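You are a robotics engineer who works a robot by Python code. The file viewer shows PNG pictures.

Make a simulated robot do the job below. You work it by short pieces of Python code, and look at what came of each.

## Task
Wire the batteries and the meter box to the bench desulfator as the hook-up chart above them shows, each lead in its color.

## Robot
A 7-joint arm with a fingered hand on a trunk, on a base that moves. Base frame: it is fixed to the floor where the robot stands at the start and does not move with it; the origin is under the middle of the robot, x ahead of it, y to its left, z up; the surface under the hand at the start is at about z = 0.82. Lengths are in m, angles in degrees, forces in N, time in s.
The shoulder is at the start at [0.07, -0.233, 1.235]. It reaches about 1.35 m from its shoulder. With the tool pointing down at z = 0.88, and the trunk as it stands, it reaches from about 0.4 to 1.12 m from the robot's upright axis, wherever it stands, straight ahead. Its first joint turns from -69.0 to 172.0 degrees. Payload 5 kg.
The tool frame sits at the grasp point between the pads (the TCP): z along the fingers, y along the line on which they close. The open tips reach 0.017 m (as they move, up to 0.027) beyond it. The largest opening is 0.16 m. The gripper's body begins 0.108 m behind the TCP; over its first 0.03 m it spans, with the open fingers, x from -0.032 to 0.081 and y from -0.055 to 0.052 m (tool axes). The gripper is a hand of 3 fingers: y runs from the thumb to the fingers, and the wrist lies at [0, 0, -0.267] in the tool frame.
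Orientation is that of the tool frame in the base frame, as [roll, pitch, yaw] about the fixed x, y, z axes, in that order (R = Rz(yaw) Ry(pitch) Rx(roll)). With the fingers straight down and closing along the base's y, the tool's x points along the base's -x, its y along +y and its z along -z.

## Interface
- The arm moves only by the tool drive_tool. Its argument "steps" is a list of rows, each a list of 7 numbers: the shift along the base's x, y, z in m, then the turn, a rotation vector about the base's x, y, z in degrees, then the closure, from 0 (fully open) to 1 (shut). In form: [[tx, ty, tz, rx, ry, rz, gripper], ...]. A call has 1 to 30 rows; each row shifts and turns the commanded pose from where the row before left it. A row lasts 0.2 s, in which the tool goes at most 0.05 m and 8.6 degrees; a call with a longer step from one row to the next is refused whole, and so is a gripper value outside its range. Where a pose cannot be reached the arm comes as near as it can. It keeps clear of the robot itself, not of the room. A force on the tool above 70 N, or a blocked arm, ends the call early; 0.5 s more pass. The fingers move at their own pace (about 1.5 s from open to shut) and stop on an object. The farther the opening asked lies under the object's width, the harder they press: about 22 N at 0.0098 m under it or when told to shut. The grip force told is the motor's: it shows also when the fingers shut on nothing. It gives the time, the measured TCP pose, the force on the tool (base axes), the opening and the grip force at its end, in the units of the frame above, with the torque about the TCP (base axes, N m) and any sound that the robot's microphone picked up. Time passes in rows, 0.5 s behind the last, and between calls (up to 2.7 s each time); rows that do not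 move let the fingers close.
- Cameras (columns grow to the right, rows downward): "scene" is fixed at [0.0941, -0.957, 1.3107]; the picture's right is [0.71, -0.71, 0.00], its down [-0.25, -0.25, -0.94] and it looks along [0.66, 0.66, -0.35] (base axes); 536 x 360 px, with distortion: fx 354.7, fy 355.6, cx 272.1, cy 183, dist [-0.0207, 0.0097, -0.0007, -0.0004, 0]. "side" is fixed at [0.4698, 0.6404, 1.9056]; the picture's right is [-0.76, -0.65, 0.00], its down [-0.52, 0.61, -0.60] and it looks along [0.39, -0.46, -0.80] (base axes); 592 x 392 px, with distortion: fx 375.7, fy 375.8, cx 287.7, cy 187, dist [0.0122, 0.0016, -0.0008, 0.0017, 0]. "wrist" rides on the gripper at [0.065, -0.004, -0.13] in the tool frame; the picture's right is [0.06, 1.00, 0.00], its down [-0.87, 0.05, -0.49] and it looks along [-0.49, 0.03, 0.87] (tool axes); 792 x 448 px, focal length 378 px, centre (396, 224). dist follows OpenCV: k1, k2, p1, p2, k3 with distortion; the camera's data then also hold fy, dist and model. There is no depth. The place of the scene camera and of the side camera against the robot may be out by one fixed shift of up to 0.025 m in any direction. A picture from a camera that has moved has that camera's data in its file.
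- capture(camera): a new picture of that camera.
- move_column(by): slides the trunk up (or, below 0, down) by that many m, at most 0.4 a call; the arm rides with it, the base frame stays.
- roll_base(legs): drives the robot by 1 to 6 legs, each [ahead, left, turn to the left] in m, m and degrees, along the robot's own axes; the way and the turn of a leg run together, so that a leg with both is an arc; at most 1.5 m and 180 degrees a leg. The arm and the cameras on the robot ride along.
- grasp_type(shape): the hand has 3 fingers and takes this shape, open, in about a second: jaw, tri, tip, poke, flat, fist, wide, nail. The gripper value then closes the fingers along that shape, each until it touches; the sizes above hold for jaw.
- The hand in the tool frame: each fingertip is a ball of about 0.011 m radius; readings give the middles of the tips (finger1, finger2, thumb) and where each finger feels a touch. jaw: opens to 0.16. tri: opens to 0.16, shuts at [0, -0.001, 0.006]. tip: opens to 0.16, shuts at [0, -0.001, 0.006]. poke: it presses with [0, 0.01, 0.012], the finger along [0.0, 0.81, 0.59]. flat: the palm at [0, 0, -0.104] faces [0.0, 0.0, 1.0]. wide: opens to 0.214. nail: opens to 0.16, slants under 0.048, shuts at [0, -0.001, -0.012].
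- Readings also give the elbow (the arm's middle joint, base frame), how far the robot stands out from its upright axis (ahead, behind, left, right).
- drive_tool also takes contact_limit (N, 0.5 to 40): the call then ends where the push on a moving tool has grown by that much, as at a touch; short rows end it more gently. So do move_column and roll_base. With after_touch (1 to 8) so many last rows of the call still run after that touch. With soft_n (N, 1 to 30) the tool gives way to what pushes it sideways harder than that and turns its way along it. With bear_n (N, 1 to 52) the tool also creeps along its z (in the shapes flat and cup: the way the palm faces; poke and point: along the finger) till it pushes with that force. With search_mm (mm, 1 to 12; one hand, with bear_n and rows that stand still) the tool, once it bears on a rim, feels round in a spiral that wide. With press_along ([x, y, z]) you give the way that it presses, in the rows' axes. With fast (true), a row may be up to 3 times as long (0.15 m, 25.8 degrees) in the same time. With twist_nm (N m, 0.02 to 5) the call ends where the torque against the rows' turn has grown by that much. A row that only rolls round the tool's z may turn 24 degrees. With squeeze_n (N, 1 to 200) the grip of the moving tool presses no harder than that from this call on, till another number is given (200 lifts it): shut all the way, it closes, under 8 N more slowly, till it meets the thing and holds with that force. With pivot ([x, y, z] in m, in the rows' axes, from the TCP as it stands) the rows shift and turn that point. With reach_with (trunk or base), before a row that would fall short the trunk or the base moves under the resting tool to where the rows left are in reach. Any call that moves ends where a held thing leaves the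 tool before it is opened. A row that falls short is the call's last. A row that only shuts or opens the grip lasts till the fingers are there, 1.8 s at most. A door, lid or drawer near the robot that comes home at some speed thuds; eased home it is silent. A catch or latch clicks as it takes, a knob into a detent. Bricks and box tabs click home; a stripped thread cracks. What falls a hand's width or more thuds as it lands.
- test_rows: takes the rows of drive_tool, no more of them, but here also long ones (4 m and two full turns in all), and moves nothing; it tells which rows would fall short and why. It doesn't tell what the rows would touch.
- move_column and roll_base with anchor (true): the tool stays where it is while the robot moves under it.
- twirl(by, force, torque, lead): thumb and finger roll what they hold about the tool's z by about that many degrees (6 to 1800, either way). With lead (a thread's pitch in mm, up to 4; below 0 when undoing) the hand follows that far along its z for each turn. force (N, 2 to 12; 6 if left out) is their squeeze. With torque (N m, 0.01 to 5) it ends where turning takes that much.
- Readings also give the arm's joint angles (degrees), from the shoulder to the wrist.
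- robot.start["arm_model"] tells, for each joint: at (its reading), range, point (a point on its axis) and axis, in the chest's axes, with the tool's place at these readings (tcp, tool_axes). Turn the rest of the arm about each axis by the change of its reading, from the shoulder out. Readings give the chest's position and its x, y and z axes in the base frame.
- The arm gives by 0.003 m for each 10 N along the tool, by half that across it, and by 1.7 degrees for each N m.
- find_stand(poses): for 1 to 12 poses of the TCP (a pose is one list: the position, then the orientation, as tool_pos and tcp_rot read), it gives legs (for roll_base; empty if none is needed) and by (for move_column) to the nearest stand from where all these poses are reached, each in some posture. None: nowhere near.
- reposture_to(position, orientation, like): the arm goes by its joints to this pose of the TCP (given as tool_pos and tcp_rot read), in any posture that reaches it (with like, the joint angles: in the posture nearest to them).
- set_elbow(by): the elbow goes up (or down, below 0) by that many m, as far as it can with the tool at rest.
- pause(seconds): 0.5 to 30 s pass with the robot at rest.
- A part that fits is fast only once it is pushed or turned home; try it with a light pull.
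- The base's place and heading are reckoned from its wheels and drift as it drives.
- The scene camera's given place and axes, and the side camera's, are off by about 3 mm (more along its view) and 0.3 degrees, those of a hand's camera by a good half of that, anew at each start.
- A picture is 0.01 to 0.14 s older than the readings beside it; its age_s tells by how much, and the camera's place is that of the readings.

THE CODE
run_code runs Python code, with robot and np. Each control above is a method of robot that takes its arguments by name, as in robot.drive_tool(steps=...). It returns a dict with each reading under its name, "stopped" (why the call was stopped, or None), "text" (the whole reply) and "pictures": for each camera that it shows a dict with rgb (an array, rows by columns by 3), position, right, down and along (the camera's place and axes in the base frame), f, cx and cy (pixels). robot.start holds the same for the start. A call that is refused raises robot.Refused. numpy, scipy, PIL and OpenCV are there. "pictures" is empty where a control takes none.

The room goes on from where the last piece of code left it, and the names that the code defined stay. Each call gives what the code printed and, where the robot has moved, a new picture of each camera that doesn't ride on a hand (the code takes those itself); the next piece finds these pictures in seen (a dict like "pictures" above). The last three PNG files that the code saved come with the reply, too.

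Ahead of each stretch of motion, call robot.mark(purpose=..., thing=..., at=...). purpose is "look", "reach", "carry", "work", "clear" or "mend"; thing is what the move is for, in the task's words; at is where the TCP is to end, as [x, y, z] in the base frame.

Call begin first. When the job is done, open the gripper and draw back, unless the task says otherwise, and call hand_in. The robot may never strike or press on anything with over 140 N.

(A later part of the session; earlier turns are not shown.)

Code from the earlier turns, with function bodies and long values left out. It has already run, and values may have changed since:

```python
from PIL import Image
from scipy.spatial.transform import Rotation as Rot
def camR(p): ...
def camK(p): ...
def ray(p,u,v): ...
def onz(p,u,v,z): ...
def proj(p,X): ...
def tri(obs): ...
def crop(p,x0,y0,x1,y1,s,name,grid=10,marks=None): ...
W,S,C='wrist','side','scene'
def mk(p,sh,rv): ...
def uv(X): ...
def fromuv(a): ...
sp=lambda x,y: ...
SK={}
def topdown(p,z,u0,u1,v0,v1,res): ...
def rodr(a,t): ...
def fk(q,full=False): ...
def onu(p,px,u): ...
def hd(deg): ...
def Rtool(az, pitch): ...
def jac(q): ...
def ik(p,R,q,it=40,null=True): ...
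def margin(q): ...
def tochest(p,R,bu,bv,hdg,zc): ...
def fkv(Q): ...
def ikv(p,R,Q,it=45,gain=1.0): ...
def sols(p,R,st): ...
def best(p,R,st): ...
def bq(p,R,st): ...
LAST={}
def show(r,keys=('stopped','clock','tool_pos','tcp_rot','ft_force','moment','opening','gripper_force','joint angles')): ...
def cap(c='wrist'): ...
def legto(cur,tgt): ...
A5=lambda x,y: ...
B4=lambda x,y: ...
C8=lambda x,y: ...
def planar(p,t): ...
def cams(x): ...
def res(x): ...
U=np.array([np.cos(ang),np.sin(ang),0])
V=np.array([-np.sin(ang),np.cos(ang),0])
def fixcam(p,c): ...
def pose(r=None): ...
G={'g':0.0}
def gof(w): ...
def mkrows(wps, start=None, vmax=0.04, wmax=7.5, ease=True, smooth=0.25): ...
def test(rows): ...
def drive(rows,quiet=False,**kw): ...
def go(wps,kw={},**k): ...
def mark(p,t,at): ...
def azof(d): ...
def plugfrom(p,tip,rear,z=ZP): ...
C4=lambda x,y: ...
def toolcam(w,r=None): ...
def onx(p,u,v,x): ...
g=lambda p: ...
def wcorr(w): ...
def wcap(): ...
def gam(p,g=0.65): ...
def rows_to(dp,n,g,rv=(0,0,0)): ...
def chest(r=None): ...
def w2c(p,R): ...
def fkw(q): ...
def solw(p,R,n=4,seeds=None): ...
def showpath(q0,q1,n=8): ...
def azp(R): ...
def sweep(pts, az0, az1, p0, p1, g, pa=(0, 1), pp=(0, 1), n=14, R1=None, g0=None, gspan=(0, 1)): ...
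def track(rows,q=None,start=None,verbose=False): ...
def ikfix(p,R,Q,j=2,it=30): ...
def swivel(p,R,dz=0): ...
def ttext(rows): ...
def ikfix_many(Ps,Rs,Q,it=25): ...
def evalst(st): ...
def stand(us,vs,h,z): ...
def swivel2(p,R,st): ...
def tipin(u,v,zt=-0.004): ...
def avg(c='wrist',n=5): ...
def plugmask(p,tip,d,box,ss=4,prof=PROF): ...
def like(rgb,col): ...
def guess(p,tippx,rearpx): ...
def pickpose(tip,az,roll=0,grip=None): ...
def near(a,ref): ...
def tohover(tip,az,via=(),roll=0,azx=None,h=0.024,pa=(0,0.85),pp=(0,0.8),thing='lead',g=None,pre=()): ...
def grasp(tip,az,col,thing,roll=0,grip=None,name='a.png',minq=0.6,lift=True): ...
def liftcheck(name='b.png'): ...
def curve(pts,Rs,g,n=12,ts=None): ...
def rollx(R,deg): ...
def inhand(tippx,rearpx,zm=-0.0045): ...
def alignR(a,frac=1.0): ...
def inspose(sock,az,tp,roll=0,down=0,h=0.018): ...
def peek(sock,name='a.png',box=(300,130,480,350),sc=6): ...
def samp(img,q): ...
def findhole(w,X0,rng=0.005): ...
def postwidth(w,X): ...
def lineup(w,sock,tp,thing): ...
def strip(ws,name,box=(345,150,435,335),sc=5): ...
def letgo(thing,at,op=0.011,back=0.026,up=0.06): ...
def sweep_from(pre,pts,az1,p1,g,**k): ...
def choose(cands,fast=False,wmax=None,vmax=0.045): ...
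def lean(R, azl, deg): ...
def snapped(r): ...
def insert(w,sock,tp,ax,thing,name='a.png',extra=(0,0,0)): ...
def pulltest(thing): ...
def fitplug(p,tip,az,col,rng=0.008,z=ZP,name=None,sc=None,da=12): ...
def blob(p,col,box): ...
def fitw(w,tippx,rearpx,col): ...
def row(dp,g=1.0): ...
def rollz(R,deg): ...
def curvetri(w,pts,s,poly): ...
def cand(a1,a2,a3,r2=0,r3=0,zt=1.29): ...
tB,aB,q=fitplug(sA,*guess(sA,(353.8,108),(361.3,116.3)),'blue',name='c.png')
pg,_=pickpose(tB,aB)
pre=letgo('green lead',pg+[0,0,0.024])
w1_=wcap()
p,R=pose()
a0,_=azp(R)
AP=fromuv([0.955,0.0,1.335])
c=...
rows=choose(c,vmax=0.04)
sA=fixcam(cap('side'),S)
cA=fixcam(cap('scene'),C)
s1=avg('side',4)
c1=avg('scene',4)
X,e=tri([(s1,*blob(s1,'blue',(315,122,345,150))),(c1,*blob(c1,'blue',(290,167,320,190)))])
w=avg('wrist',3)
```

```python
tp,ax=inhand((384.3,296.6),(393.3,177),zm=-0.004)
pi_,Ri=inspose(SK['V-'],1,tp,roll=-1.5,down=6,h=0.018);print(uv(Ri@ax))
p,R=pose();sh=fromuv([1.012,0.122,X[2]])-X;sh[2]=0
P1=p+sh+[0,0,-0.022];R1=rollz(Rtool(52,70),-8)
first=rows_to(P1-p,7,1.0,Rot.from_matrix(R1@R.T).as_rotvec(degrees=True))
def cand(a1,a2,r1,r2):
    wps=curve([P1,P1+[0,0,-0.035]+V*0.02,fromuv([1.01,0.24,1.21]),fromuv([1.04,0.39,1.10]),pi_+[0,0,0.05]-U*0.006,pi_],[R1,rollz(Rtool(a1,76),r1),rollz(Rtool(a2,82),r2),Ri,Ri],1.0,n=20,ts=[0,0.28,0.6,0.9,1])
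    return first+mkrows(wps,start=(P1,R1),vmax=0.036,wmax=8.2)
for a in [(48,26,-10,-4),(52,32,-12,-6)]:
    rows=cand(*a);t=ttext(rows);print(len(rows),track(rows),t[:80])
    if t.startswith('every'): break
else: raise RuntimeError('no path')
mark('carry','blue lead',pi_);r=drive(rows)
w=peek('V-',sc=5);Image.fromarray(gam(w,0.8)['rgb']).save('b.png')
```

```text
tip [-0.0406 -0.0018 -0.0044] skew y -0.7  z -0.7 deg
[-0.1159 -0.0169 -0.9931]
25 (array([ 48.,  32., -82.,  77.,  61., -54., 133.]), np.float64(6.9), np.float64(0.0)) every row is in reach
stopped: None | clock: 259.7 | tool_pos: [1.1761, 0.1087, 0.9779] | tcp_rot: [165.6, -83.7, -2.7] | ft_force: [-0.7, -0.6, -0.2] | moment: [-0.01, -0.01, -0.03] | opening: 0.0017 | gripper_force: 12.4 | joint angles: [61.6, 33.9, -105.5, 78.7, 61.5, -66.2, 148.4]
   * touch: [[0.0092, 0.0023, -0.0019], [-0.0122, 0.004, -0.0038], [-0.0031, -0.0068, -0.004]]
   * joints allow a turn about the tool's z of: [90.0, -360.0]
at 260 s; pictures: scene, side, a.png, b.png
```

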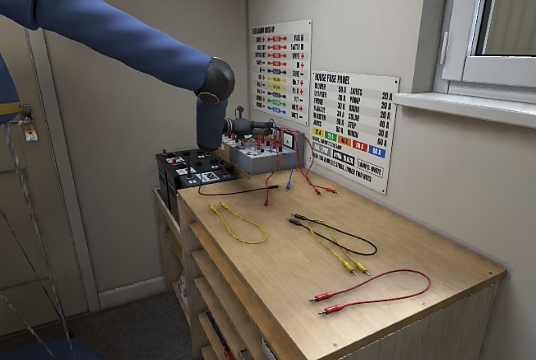

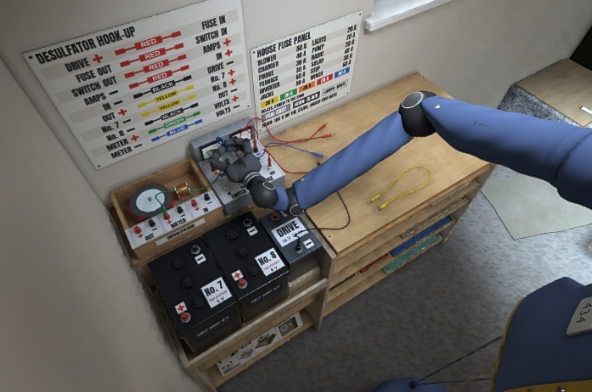

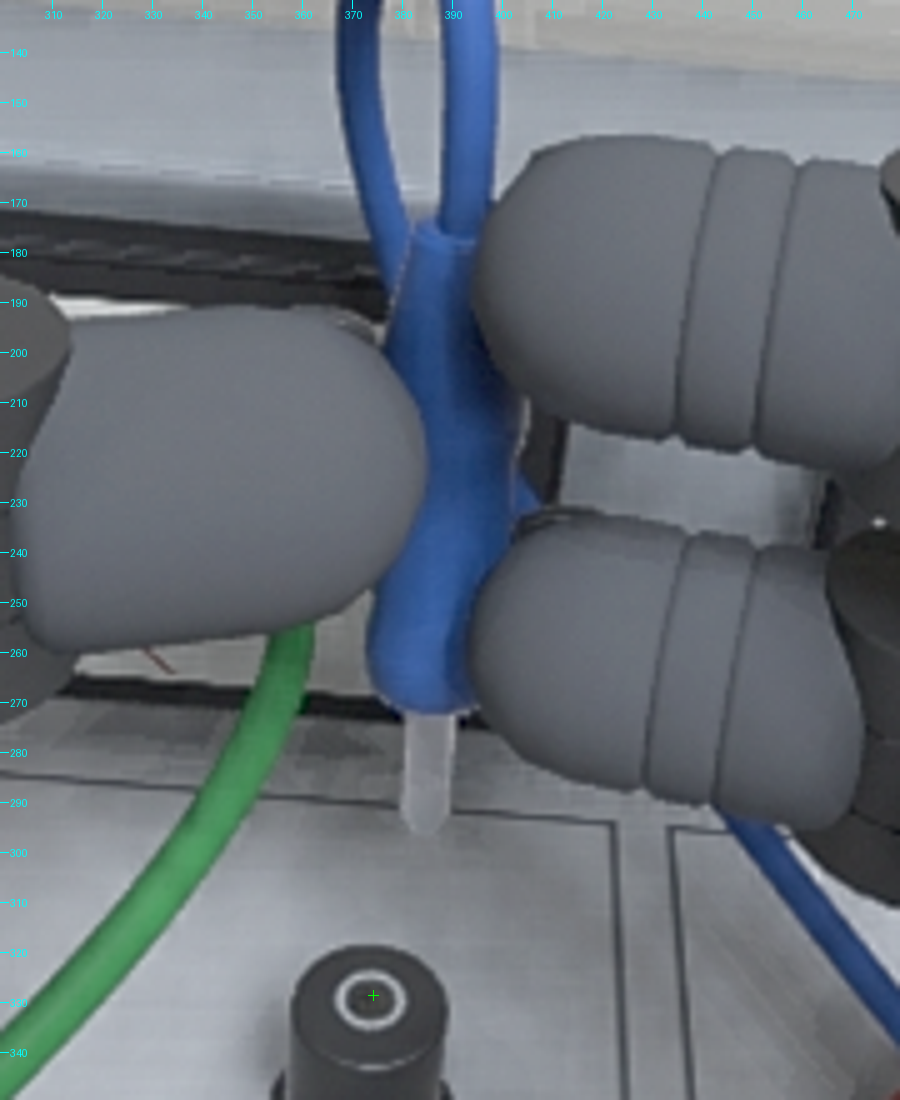

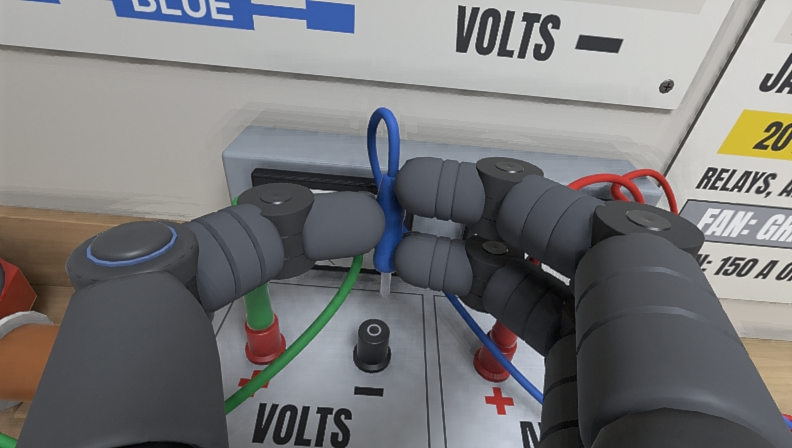

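```python
tp,ax=inhand((384.3,296.4),(393.0,176.7),zm=-0.004)
ok=insert(w,'V-',tp,ax,'blue lead')
sA=avg('side',5);cA=avg('scene',5)
crop(gam(sA,0.8),255,115,345,190,11,'b.png')
crop(gam(cA,0.8),240,125,345,205,10,'c.png')
```

```text
tip [-0.0405 -0.0018 -0.0044] skew y -0.5  z -0.7 deg
hole [-0.4  0.3  0. ] q 78 post [14.2  0. ] 0.13
shift [ -1.5   4.  -17.1]
stopped: None | clock: 262.5 | tool_pos: [1.1738, 0.114, 0.9514] | tcp_rot: [165.2, -83.9, -2.2] | ft_force: [1.0, -1.3, 1.6] | moment: [-0.06, -0.05, 0.02] | opening: 0.0008 | gripper_force: 12.4 | joint angles: [60.2, 32.4, -105.9, 75.9, 61.7, -65.3, 149.7]
   * touch: [[0.0091, 0.0026, -0.0019], [-0.0186, 0.0038, -0.0022], [-0.0037, -0.0063, -0.003]]
   * joints allow a turn about the tool's z of: [90.0, -360.0]
stopped: None | clock: 264.6 | tool_pos: [1.1725, 0.1149, 0.9365] | tcp_rot: [167.0, -84.1, -4.0] | ft_force: [-0.2, -3.0, 16.6] | moment: [-0.05, -0.04, -0.01] | opening: 0.0001 | gripper_force: 17.2 | joint angles: [56.6, 31.5, -101.7, 73.6, 62.1, -62.1, 147.7]
   * touch: [[0.0108, 0.0042, -0.0027], [-0.0197, 0.0049, -0.0021], [-0.0044, -0.0063, -0.0027]]
   * joints allow a turn about the tool's z of: [90.0, -360.0]
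   * heard: snap
SNAP
at 265 s; pictures: scene, side, a.png, b.png, c.png
```

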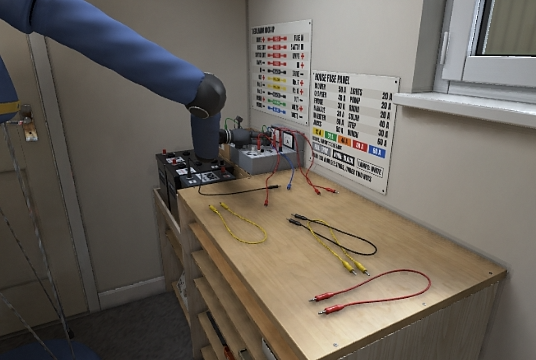

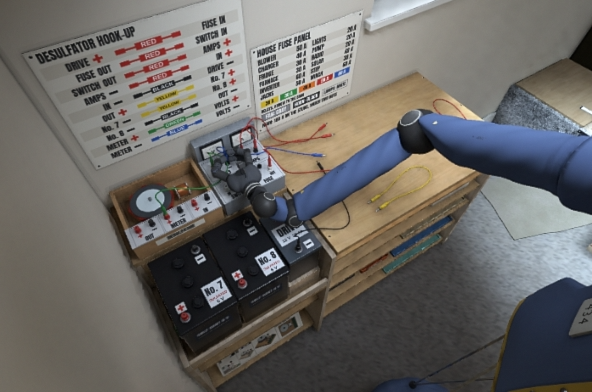

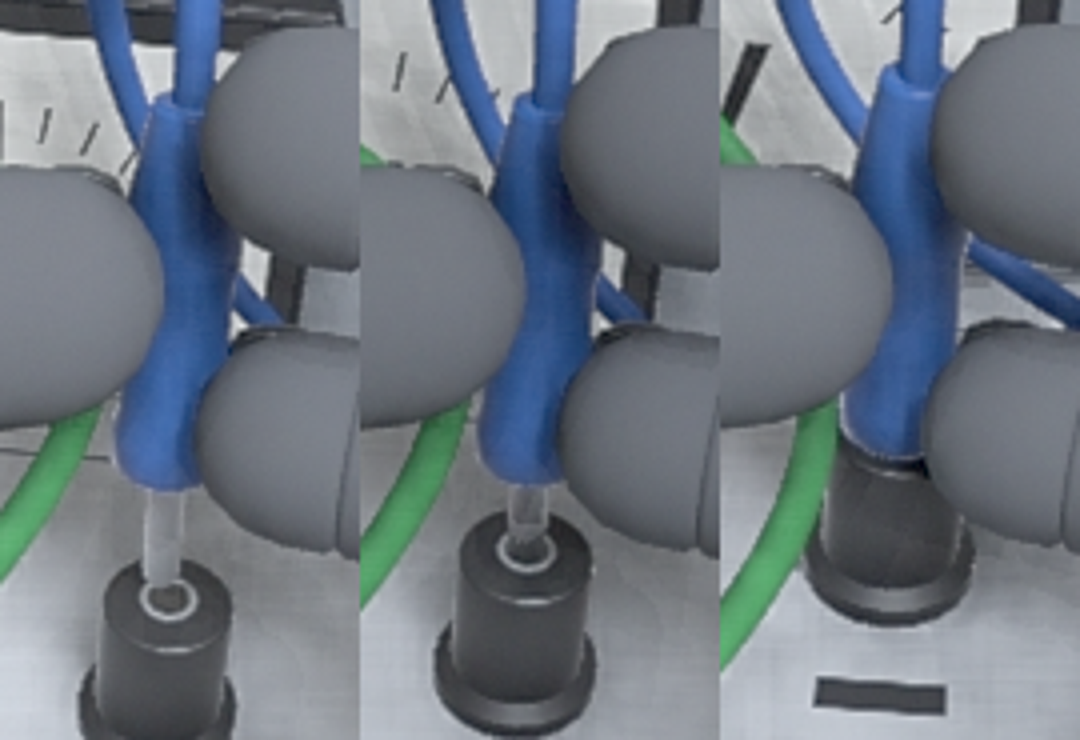

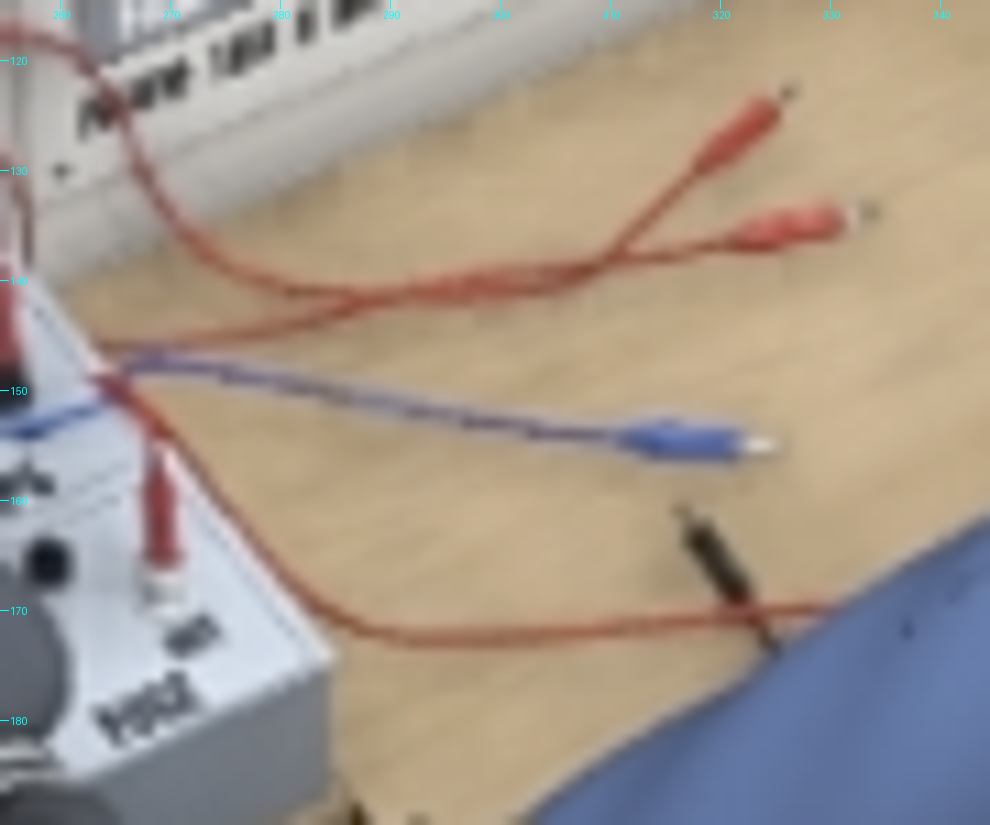

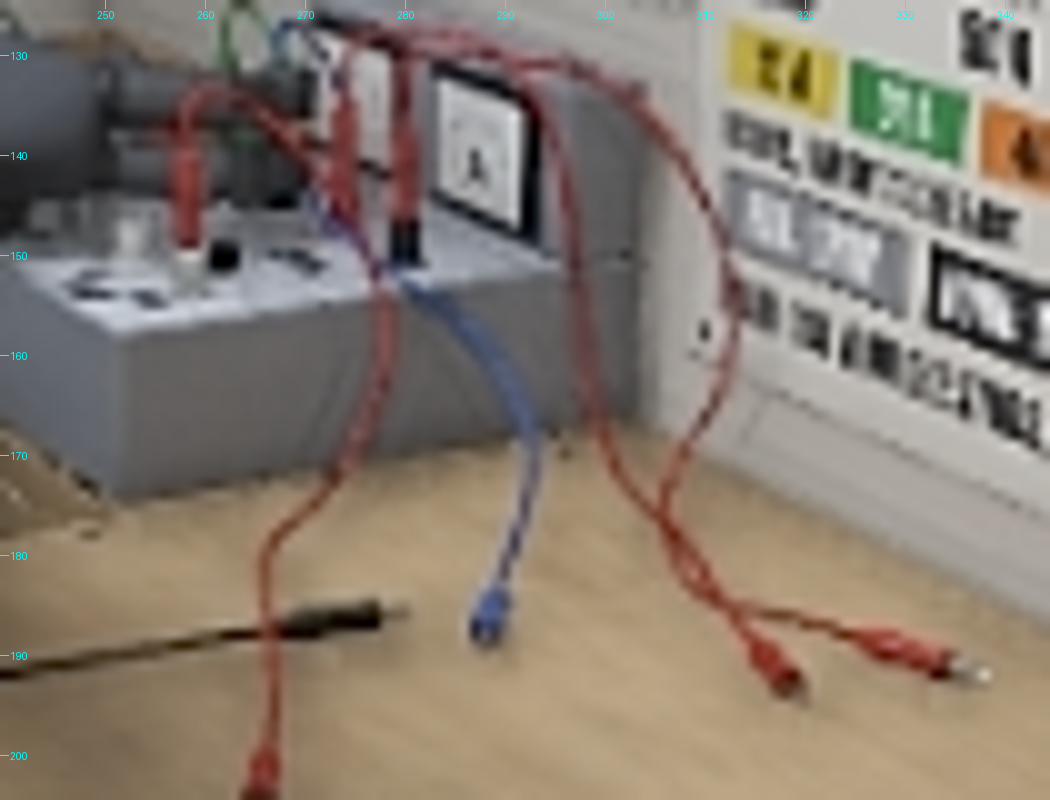

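```python
tB,aB,q=fitplug(sA,*guess(sA,(325.3,155),(311,154.3)),'blue',name='c.png');print(uv(tB),aB,q)
tK,aK,q=fitplug(sA,*guess(sA,(316,160.5),(322.8,169.7)),'black');print(uv(tK),aK,q)
pg,Rg=pickpose(tB,aB);print('black pin in tool',Rg.T@(tK-pg),Rg.T@hd(aK))
pulltest('blue lead')
OPEN=0.016
pre=letgo('blue lead',pg+[0,0,0.024],op=0.010)
c=[tohover(tB,aB,via=[fromuv([0.97,0.36,1.07]),fromuv([0.98,0.17,0.99])],azx=60,pre=pre,pa=pa,pp=pp)[0] for pa,pp in [((0,0.6),(0.1,0.85)),((0,0.45),(0.2,0.85))]]
rows=choose(c);r=drive(rows)
w=wcap();crop(gam(w,0.7),280,110,500,330,5,'a.png',marks=proj(w,[tB,tB-hd(aB)*0.055,tK]));Image.fromarray(gam(w,0.8)['rgb']).save('b.png')
```

```text
[0.9727 0.1132 0.828 ] -128.1986474627581 0.92
[0.9726 0.1571 0.828 ] -7.321505380340107 0.7
black pin in tool [-0.0051 -0.028  -0.006 ] [0.5132 0.8583 0.    ]
pull [2.3, -2.7, -6.4] rose 0.0003 None
0 19 [ 68.  53. -83.  68. -74.  -8. 168.] 0.0 0.0049 every row is in reach
1 20 [ 68.  53. -83.  68. -74.  -8. 168.] 0.1 0.0 every row is in reach
-> take 1
stopped: None | clock: 272.1 | tool_pos: [0.9932, -0.1689, 0.8467] | tcp_rot: [-179.9, 0.0, 33.9] | ft_force: [-0.9, -0.3, 0.1] | moment: [0.01, -0.02, -0.02] | opening: 0.0171 | gripper_force: 0.1 | joint angles: [65.9, 53.3, -79.5, 69.2, -76.2, -10.1, 168.5]
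   * joints allow a turn about the tool's z of: [10.0, -360.0]
at 272 s; pictures: scene, side, c.png, a.png, b.png
```

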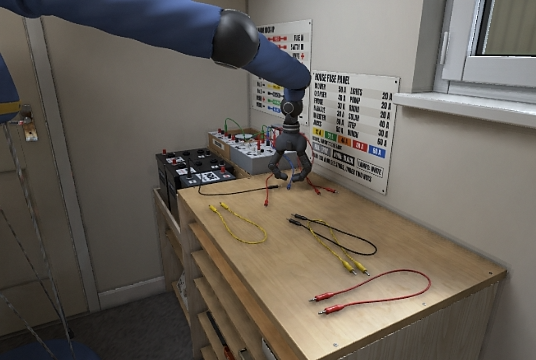

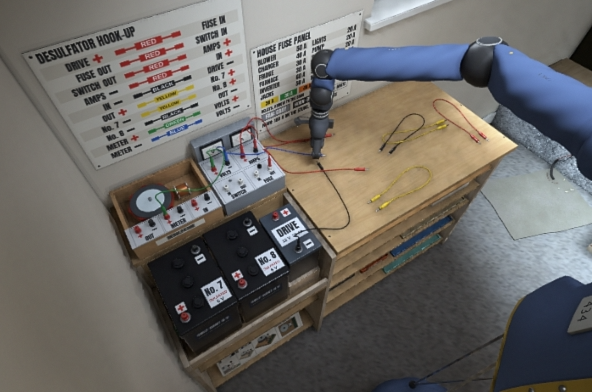

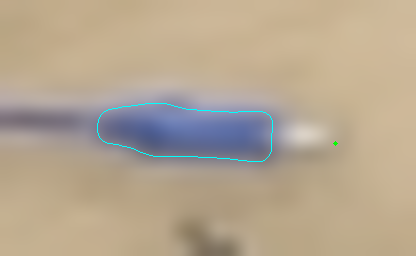

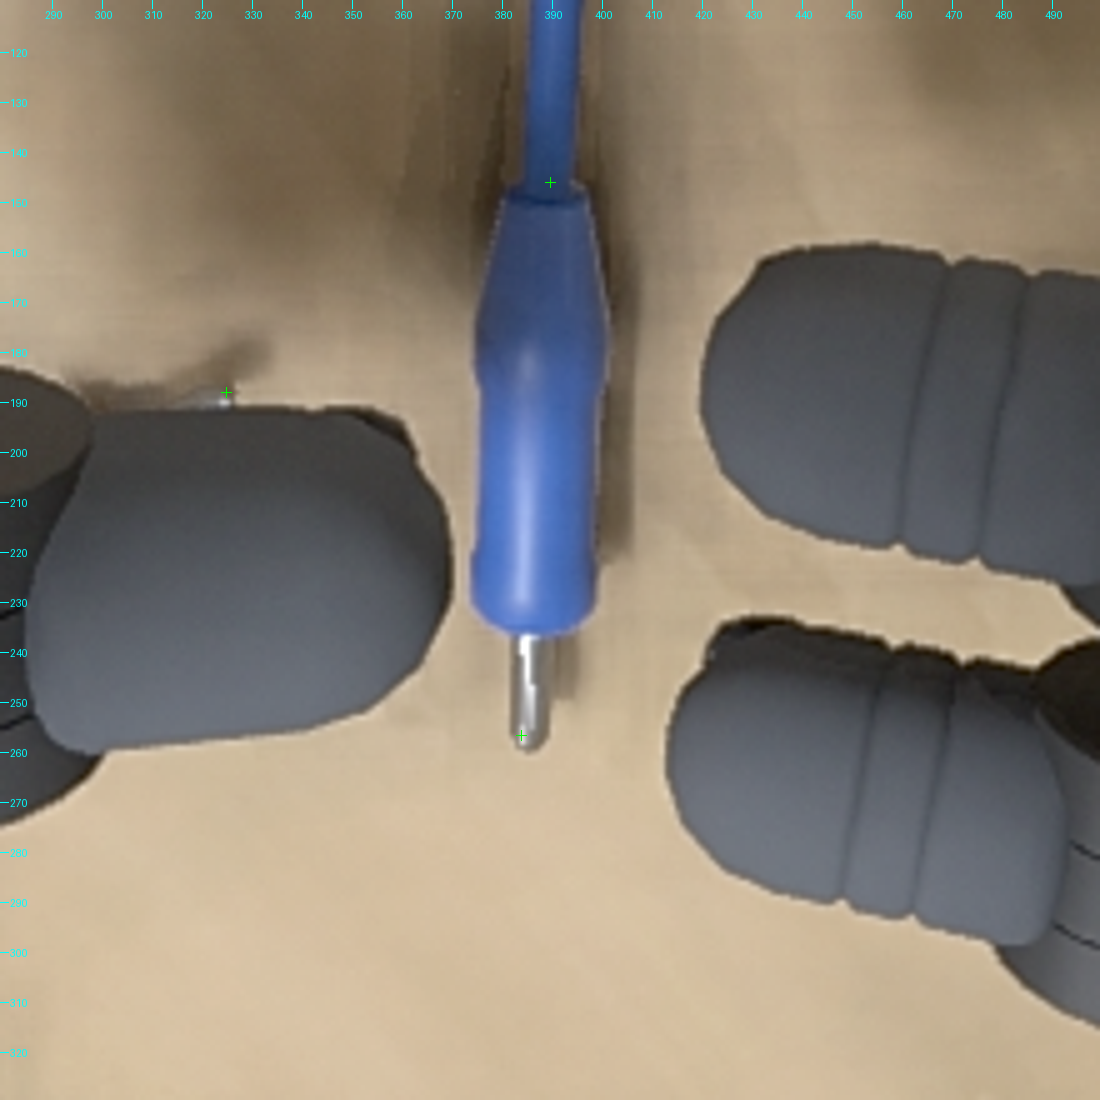

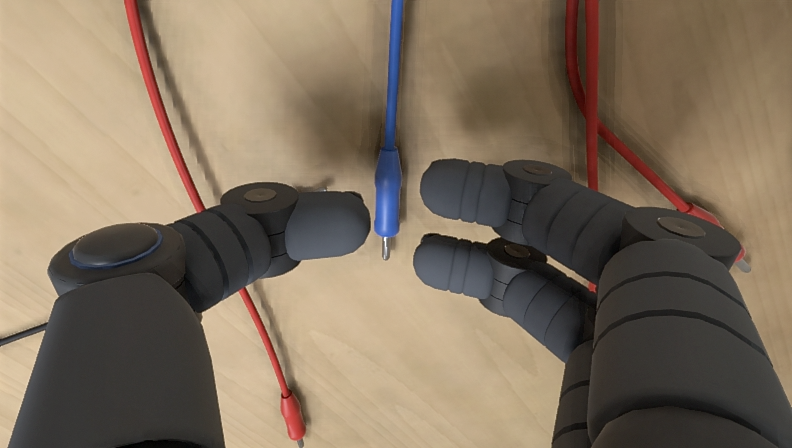

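```python
def grasp(tip,az,col,thing,roll=0,grip=None,name='a.png',minq=0.6,dy=0,fit=True):
    w=wcap()
    if fit:
        t_,a_,q=fitplug(w,tip,az,col,name=name,rng=0.006,da=6);print('fit',uv(t_),round(a_,1),q,'moved',np.round((t_-tip)[:2]*1000,1))
        if q<minq: raise RuntimeError('poor fit')
    else: t_,a_=tip,az
    pg,Rg=pickpose(t_,a_,roll,grip);pg=pg+Rg[:,1]*dy;mark('reach',thing,pg)
    dp=pg+[0,0,0.003]-w['p'];rv=Rot.from_matrix(Rg@w['R'].T).as_rotvec(degrees=True);dxy=dp*[1,1,0]
    rows=rows_to(dxy*0.75+[0,0,dp[2]*0.35],1,G['g'],rv*0.75)+rows_to(dxy*0.25+[0,0,dp[2]*0.4],1,G['g'],rv*0.25)+rows_to([0,0,dp[2]*0.25],1,G['g'])
    drive(rows,quiet=True)
    r=drive(rows_to([0,0,0],3,G['g'])+rows_to([0,0,0],1,1.0),bear_n=3.5,squeeze_n=5)
    return t_,a_
def liftup(thing,sock,name='b.png',d=(0,0,0)):
    w1_=wcap();mark('carry',thing,SK[sock]+[0,0,0.06])
    r=drive(rows_to(np.array([0,0,0.024])+d,3,1.0),squeeze_n=12)
    w=wcap();strip([w1_,w],name,box=(345,150,435,310),sc=6);return w
t_,a_=grasp(tB,aB,'blue','blue lead',dy=0.0012)
w=liftup('blue lead','M-')
```

```text
fit [0.9723 0.1118 0.828 ] -127.3 0.8 moved [-0.8 -1.2]
stopped: None | clock: 276.0 | tool_pos: [0.9951, -0.166, 0.8204] | tcp_rot: [179.9, -0.2, 34.8] | ft_force: [-0.3, -1.0, 3.0] | moment: [-0.07, 0.0, 0.01] | opening: 0.0046 | gripper_force: 5.2 | joint angles: [64.4, 52.1, -79.7, 67.4, -74.1, -10.8, 166.6]
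   * mean force: [-0.01, 0.15, 1.12]
   * touch: [[0.0142, 0.0034, -0.0057], [-0.0146, 0.0036, -0.0071], [-0.0011, -0.0065, -0.0073]]
   * joints allow a turn about the tool's z of: [10.0, -360.0]
stopped: None | clock: 277.1 | tool_pos: [0.9948, -0.1652, 0.8425] | tcp_rot: [179.8, -0.1, 34.7] | ft_force: [0.1, 0.0, -0.3] | moment: [0.0, -0.01, -0.03] | opening: 0.0033 | gripper_force: 11.2 | joint angles: [65.4, 52.9, -78.9, 69.1, -76.0, -11.0, 167.5]
   * touch: [[0.0099, 0.0026, -0.0028], [-0.0112, 0.0047, -0.0032], [-0.0043, -0.006, -0.0029]]
   * joints allow a turn about the tool's z of: [10.0, -360.0]
at 277 s; pictures: scene, side, a.png, b.png
```

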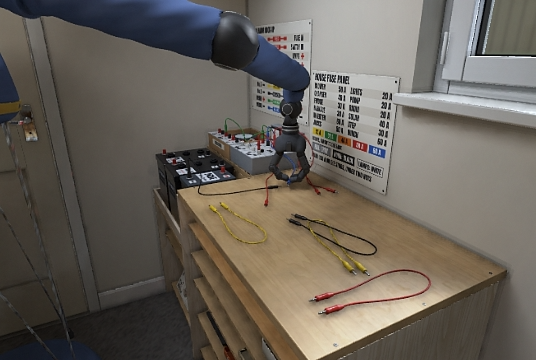

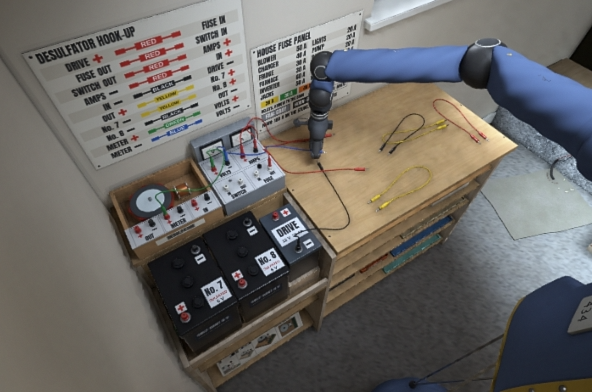

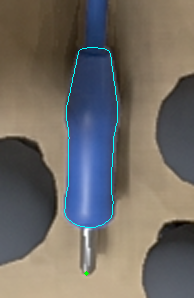

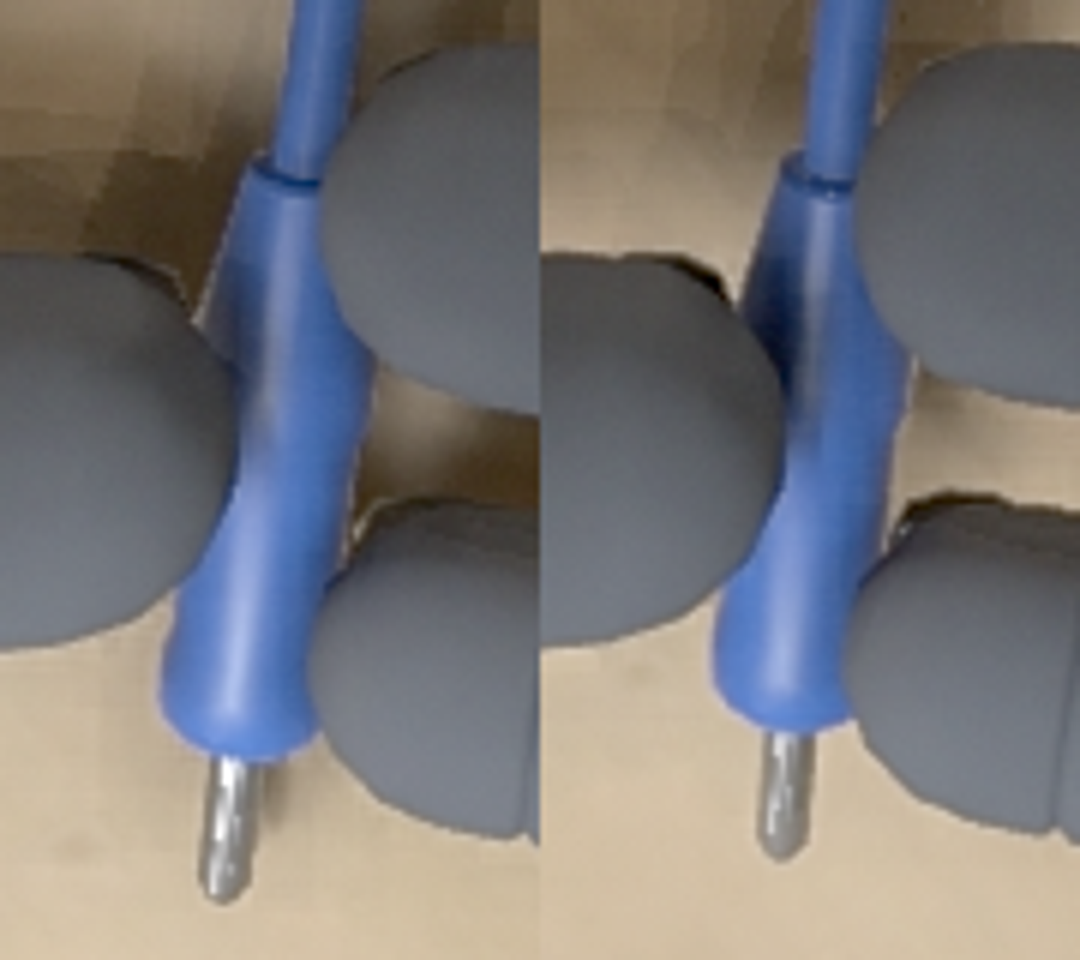

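```python
tp,ax=inhand((385.0,293.2),(393.6,178.3),zm=-0.0045)
pi_,Ri=inspose(SK['M-'],5,tp,roll=-0.5,down=5,h=0.018);print(uv(Ri@ax))
p,R=pose();a0,_=azp(R)
def cand(a0_,a1,a2,a3,r1=0,r2=0,r3=0,zt=1.26):
    return curve([p,fromuv([1.03,0.21,1.03]),fromuv([1.08,0.42,zt]),fromuv([1.105,0.64,zt-0.02]),fromuv([1.10,0.72,1.12]),fromuv([1.03,0.69,1.035]),pi_+[0,0,0.025],pi_],[R,rollz(Rtool(a0_,28),r1),rollz(Rtool(a1,68),r2),rollz(Rtool(a2,80),r3),Rtool(a3,84),Ri,Ri],1.0,n=28,ts=[0,0.19,0.45,0.64,0.76,0.94,1])
c=[cand(60,55,35,18,0,-10,-8),cand(62,50,30,15,-5,-12,-8),cand(65,60,40,20,0,-10,-8)]
rows=choose(c,vmax=0.044)
mark('carry','blue lead',pi_);r=drive(rows)
w=peek('M-',sc=5);Image.fromarray(gam(w,0.8)['rgb']).save('b.png')
```

```text
tip [-0.0404 -0.0016 -0.0025] skew y -0.5  z 3.0 deg
[-0.034  -0.0028 -0.9994]
0 28 [ 36.   8. -58.  70.  65. -35. 107.] 4.9 0.0 every row is in reach
1 28 [ 38.   9. -63.  69.  67. -38. 110.] 5.5 0.0 every row is in reach
2 28 [ 36.   8. -60.  70.  66. -36. 108.] 5.4 0.0 every row is in reach
-> take 1
stopped: None | clock: 283.2 | tool_pos: [1.1436, 0.3417, 0.9776] | tcp_rot: [171.5, -84.9, -4.4] | ft_force: [-0.3, -0.1, -0.2] | moment: [0.0, -0.04, 0.01] | opening: 0.0025 | gripper_force: 11.9 | joint angles: [58.4, 15.0, -103.1, 68.7, 73.4, -67.2, 133.4]
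   * touch: [[0.0094, 0.0033, -0.0027], [-0.0098, 0.0048, -0.0023], [-0.002, -0.0058, -0.0033]]
   * joints allow a turn about the tool's z of: [80.0, -360.0]
at 283 s; pictures: scene, side, a.png, b.png
```

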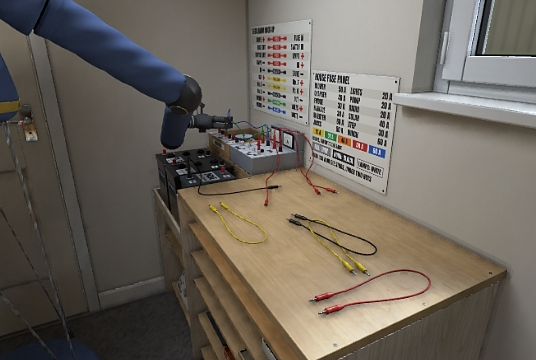

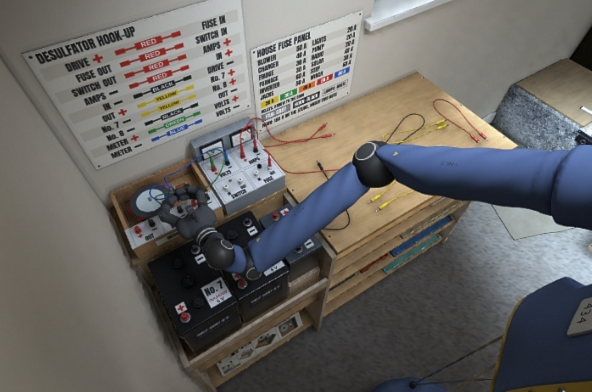

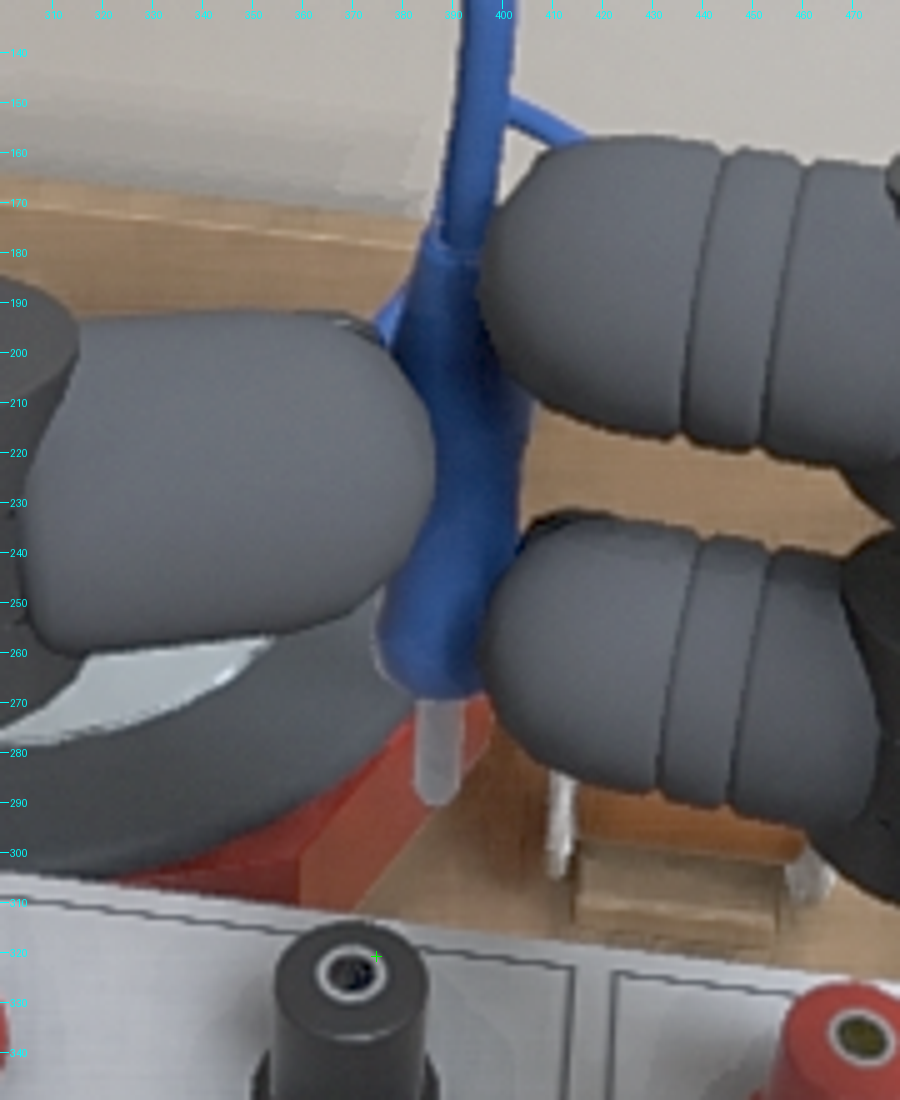

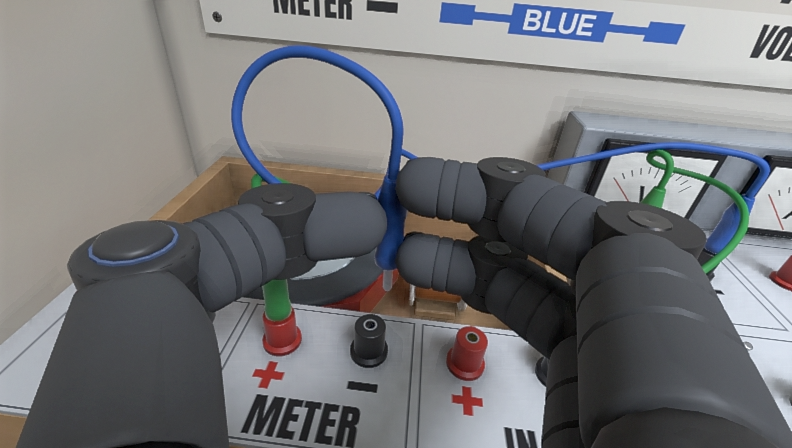

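```python
tp,ax=inhand((386.7,290.0),(394.0,177.6),zm=-0.0045)
ok=insert(w,'M-',tp,ax,'blue lead')
w=wcap();Image.fromarray(gam(w,0.8)['rgb']).save('b.png')
sA=avg('side',5);cA=avg('scene',5)
crop(gam(sA,0.8),350,100,460,225,9,'c.png')
```

```text
tip [-0.0397 -0.0009 -0.0011] skew y 0.1  z 5.1 deg
hole [-1.6  2.5  0. ] q 80 post [13.83  0.16] 0.22
shift [ -2.4   7.2 -16.3]
stopped: None | clock: 285.6 | tool_pos: [1.1403, 0.3481, 0.952] | tcp_rot: [171.8, -84.9, -4.7] | ft_force: [1.2, -0.2, -0.5] | moment: [0.03, -0.04, 0.04] | opening: 0.0022 | gripper_force: 12.3 | joint angles: [57.2, 13.7, -103.5, 66.1, 72.5, -66.5, 135.5]
   * touch: [[0.0107, 0.0023, -0.0037], [-0.0118, 0.0055, -0.0019], [-0.005, -0.0055, -0.003]]
   * joints allow a turn about the tool's z of: [80.0, -360.0]
stopped: None | clock: 287.7 | tool_pos: [1.1424, 0.3479, 0.9364] | tcp_rot: [173.0, -85.0, -6.0] | ft_force: [2.3, -1.3, 10.8] | moment: [0.03, 0.06, -0.03] | opening: 0.0 | gripper_force: 16.6 | joint angles: [56.0, 13.0, -103.0, 63.8, 70.7, -65.1, 137.9]
   * touch: [[0.0097, 0.0033, -0.0009], [-0.0129, 0.0034, -0.0009], [-0.003, -0.0063, -0.002]]
   * joints allow a turn about the tool's z of: [80.0, -360.0]
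stopped: None | clock: 288.5 | tool_pos: [1.1423, 0.3478, 0.9362] | tcp_rot: [172.8, -85.0, -5.8] | ft_force: [2.5, -0.2, 19.9] | moment: [0.02, 0.05, 0.0] | opening: 0.0 | gripper_force: 16.9 | joint angles: [55.8, 13.0, -102.8, 63.6, 70.3, -64.8, 138.1]
   * touch: [[0.0102, 0.0036, -0.0022], [-0.0167, 0.0043, -0.0014], [-0.0041, -0.0073, -0.0014]]
   * joints allow a turn about the tool's z of: [80.0, -360.0]
NO SNAP
at 289 s; pictures: scene, side, a.png, b.png, c.png
```

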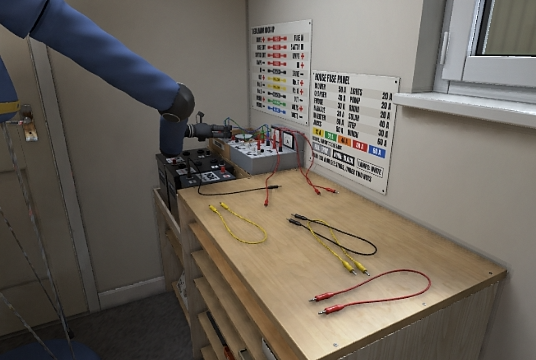

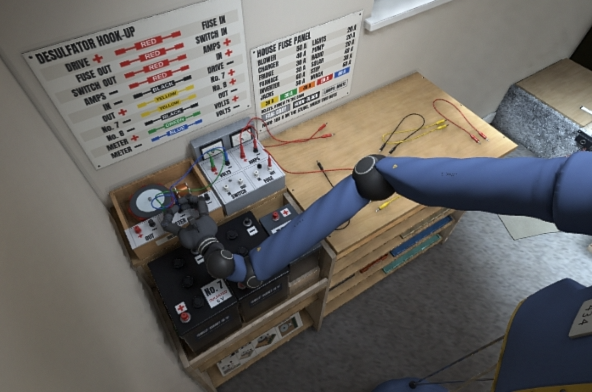

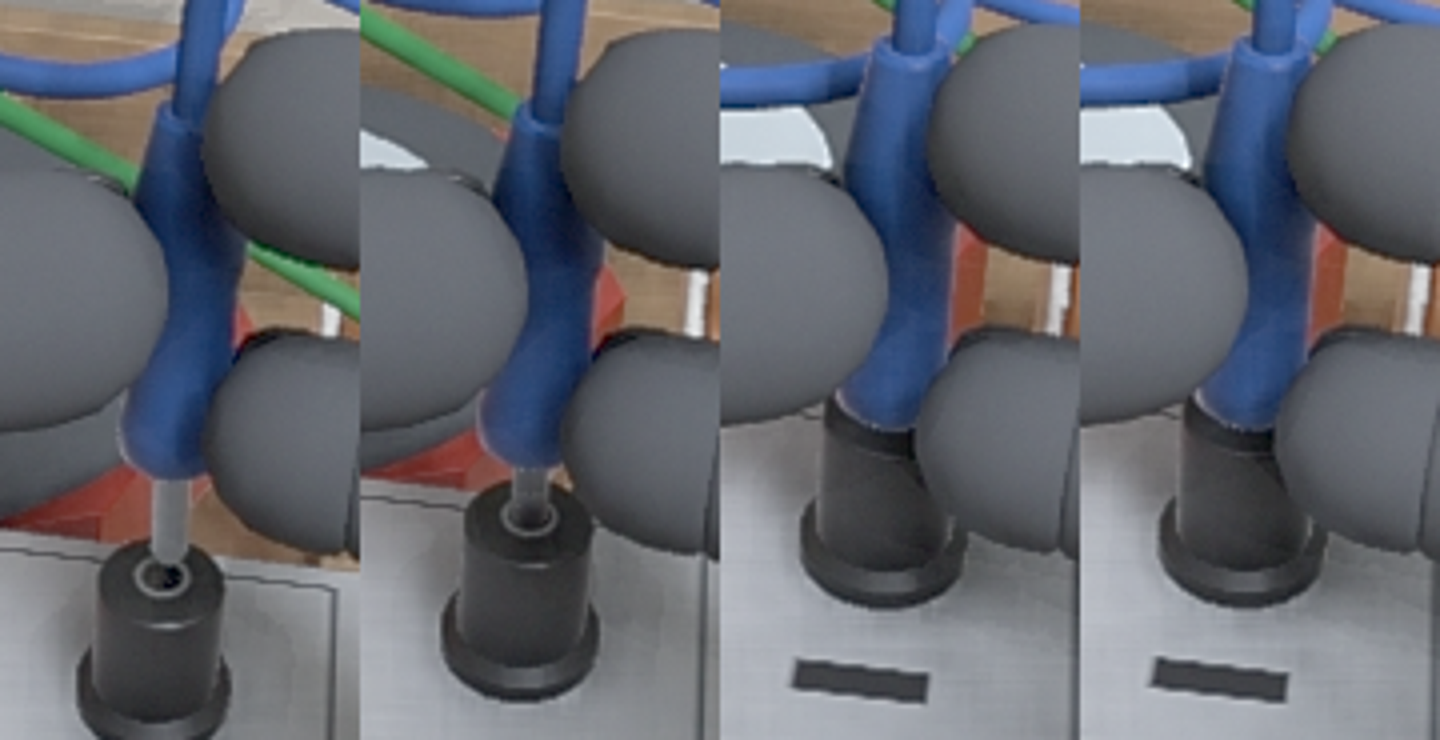

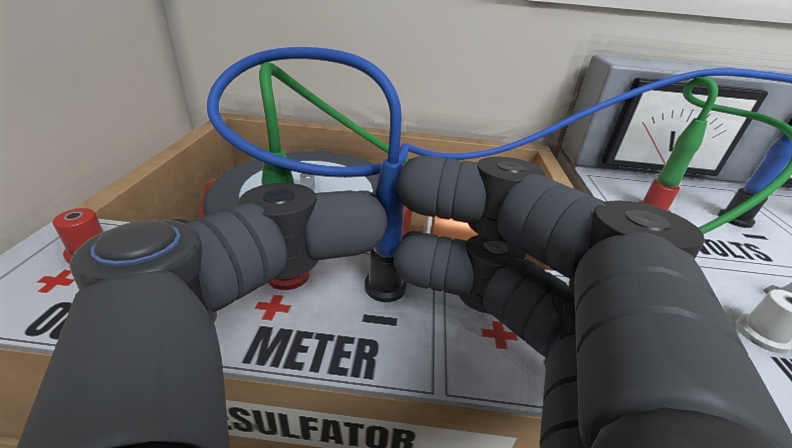

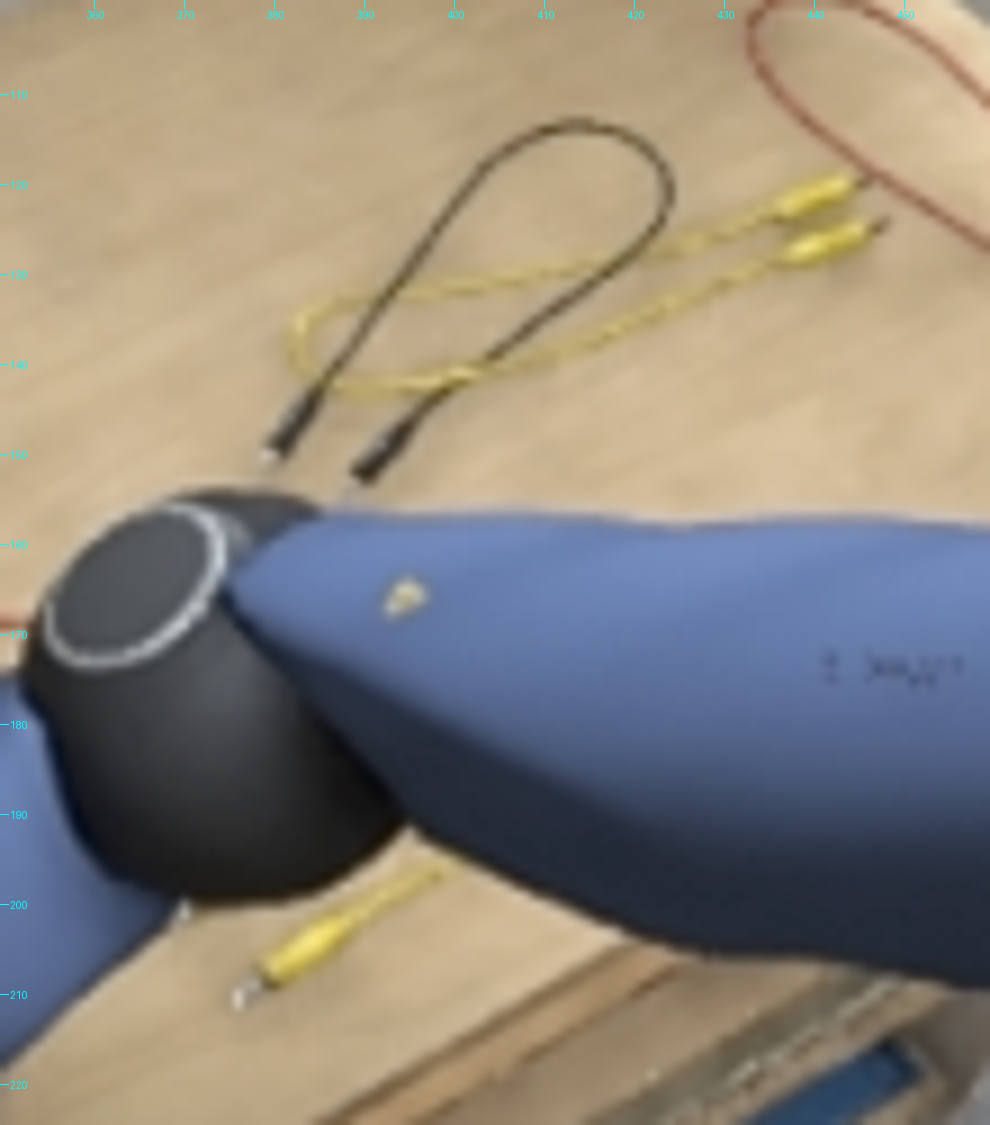

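```python
def regrip(thing):
    p=pose()[0];mark('mend',thing,p+[0,0,0.002]);F=max(LAST['ft_force'][2],0)
    drive(rows_to([0,0,F/1900],2,1.0)+rows_to([0,0,0],1,gof(0.009))+rows_to([0,0,0.0045],1,gof(0.009))+rows_to([0,0,0],1,1.0),squeeze_n=17);w1=wcap()
    mark('work',thing,p+[0,0,0.002])
    r=drive(rows_to([0,0,-0.0125],5,1.0),contact_limit=17);ok=snapped(r)
    strip([w1,wcap()],'a.png',sc=4);print('SNAP' if ok else 'NO SNAP');return ok
ok=regrip('blue lead')
```

```text
stopped: None | clock: 290.7 | tool_pos: [1.1402, 0.3488, 0.9432] | tcp_rot: [170.9, -84.9, -3.8] | ft_force: [-3.3, 1.0, 0.9] | moment: [-0.04, 0.02, 0.03] | opening: 0.0007 | gripper_force: 5.0 | joint angles: [56.8, 13.4, -103.8, 65.2, 71.8, -66.2, 136.7]
   * touch: [-, [-0.0093, 0.0016, -0.0028], [0.0021, -0.004, -0.0036]]
   * joints allow a turn about the tool's z of: [80.0, -360.0]
stopped: None | clock: 292.2 | tool_pos: [1.1402, 0.3487, 0.9362] | tcp_rot: [172.9, -85.0, -5.9] | ft_force: [-3.2, -1.5, 15.8] | moment: [-0.01, 0.13, 0.01] | opening: 0.0002 | gripper_force: 13.0 | joint angles: [55.9, 13.0, -103.0, 63.9, 70.9, -65.1, 137.6]
   * touch: [[0.0087, -0.0014, -0.0076], [-0.0201, -0.0006, -0.005], -]
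   * joints allow a turn about the tool's z of: [80.0, -360.0]
NO SNAP
at 292 s; pictures: scene, side, a.png
```

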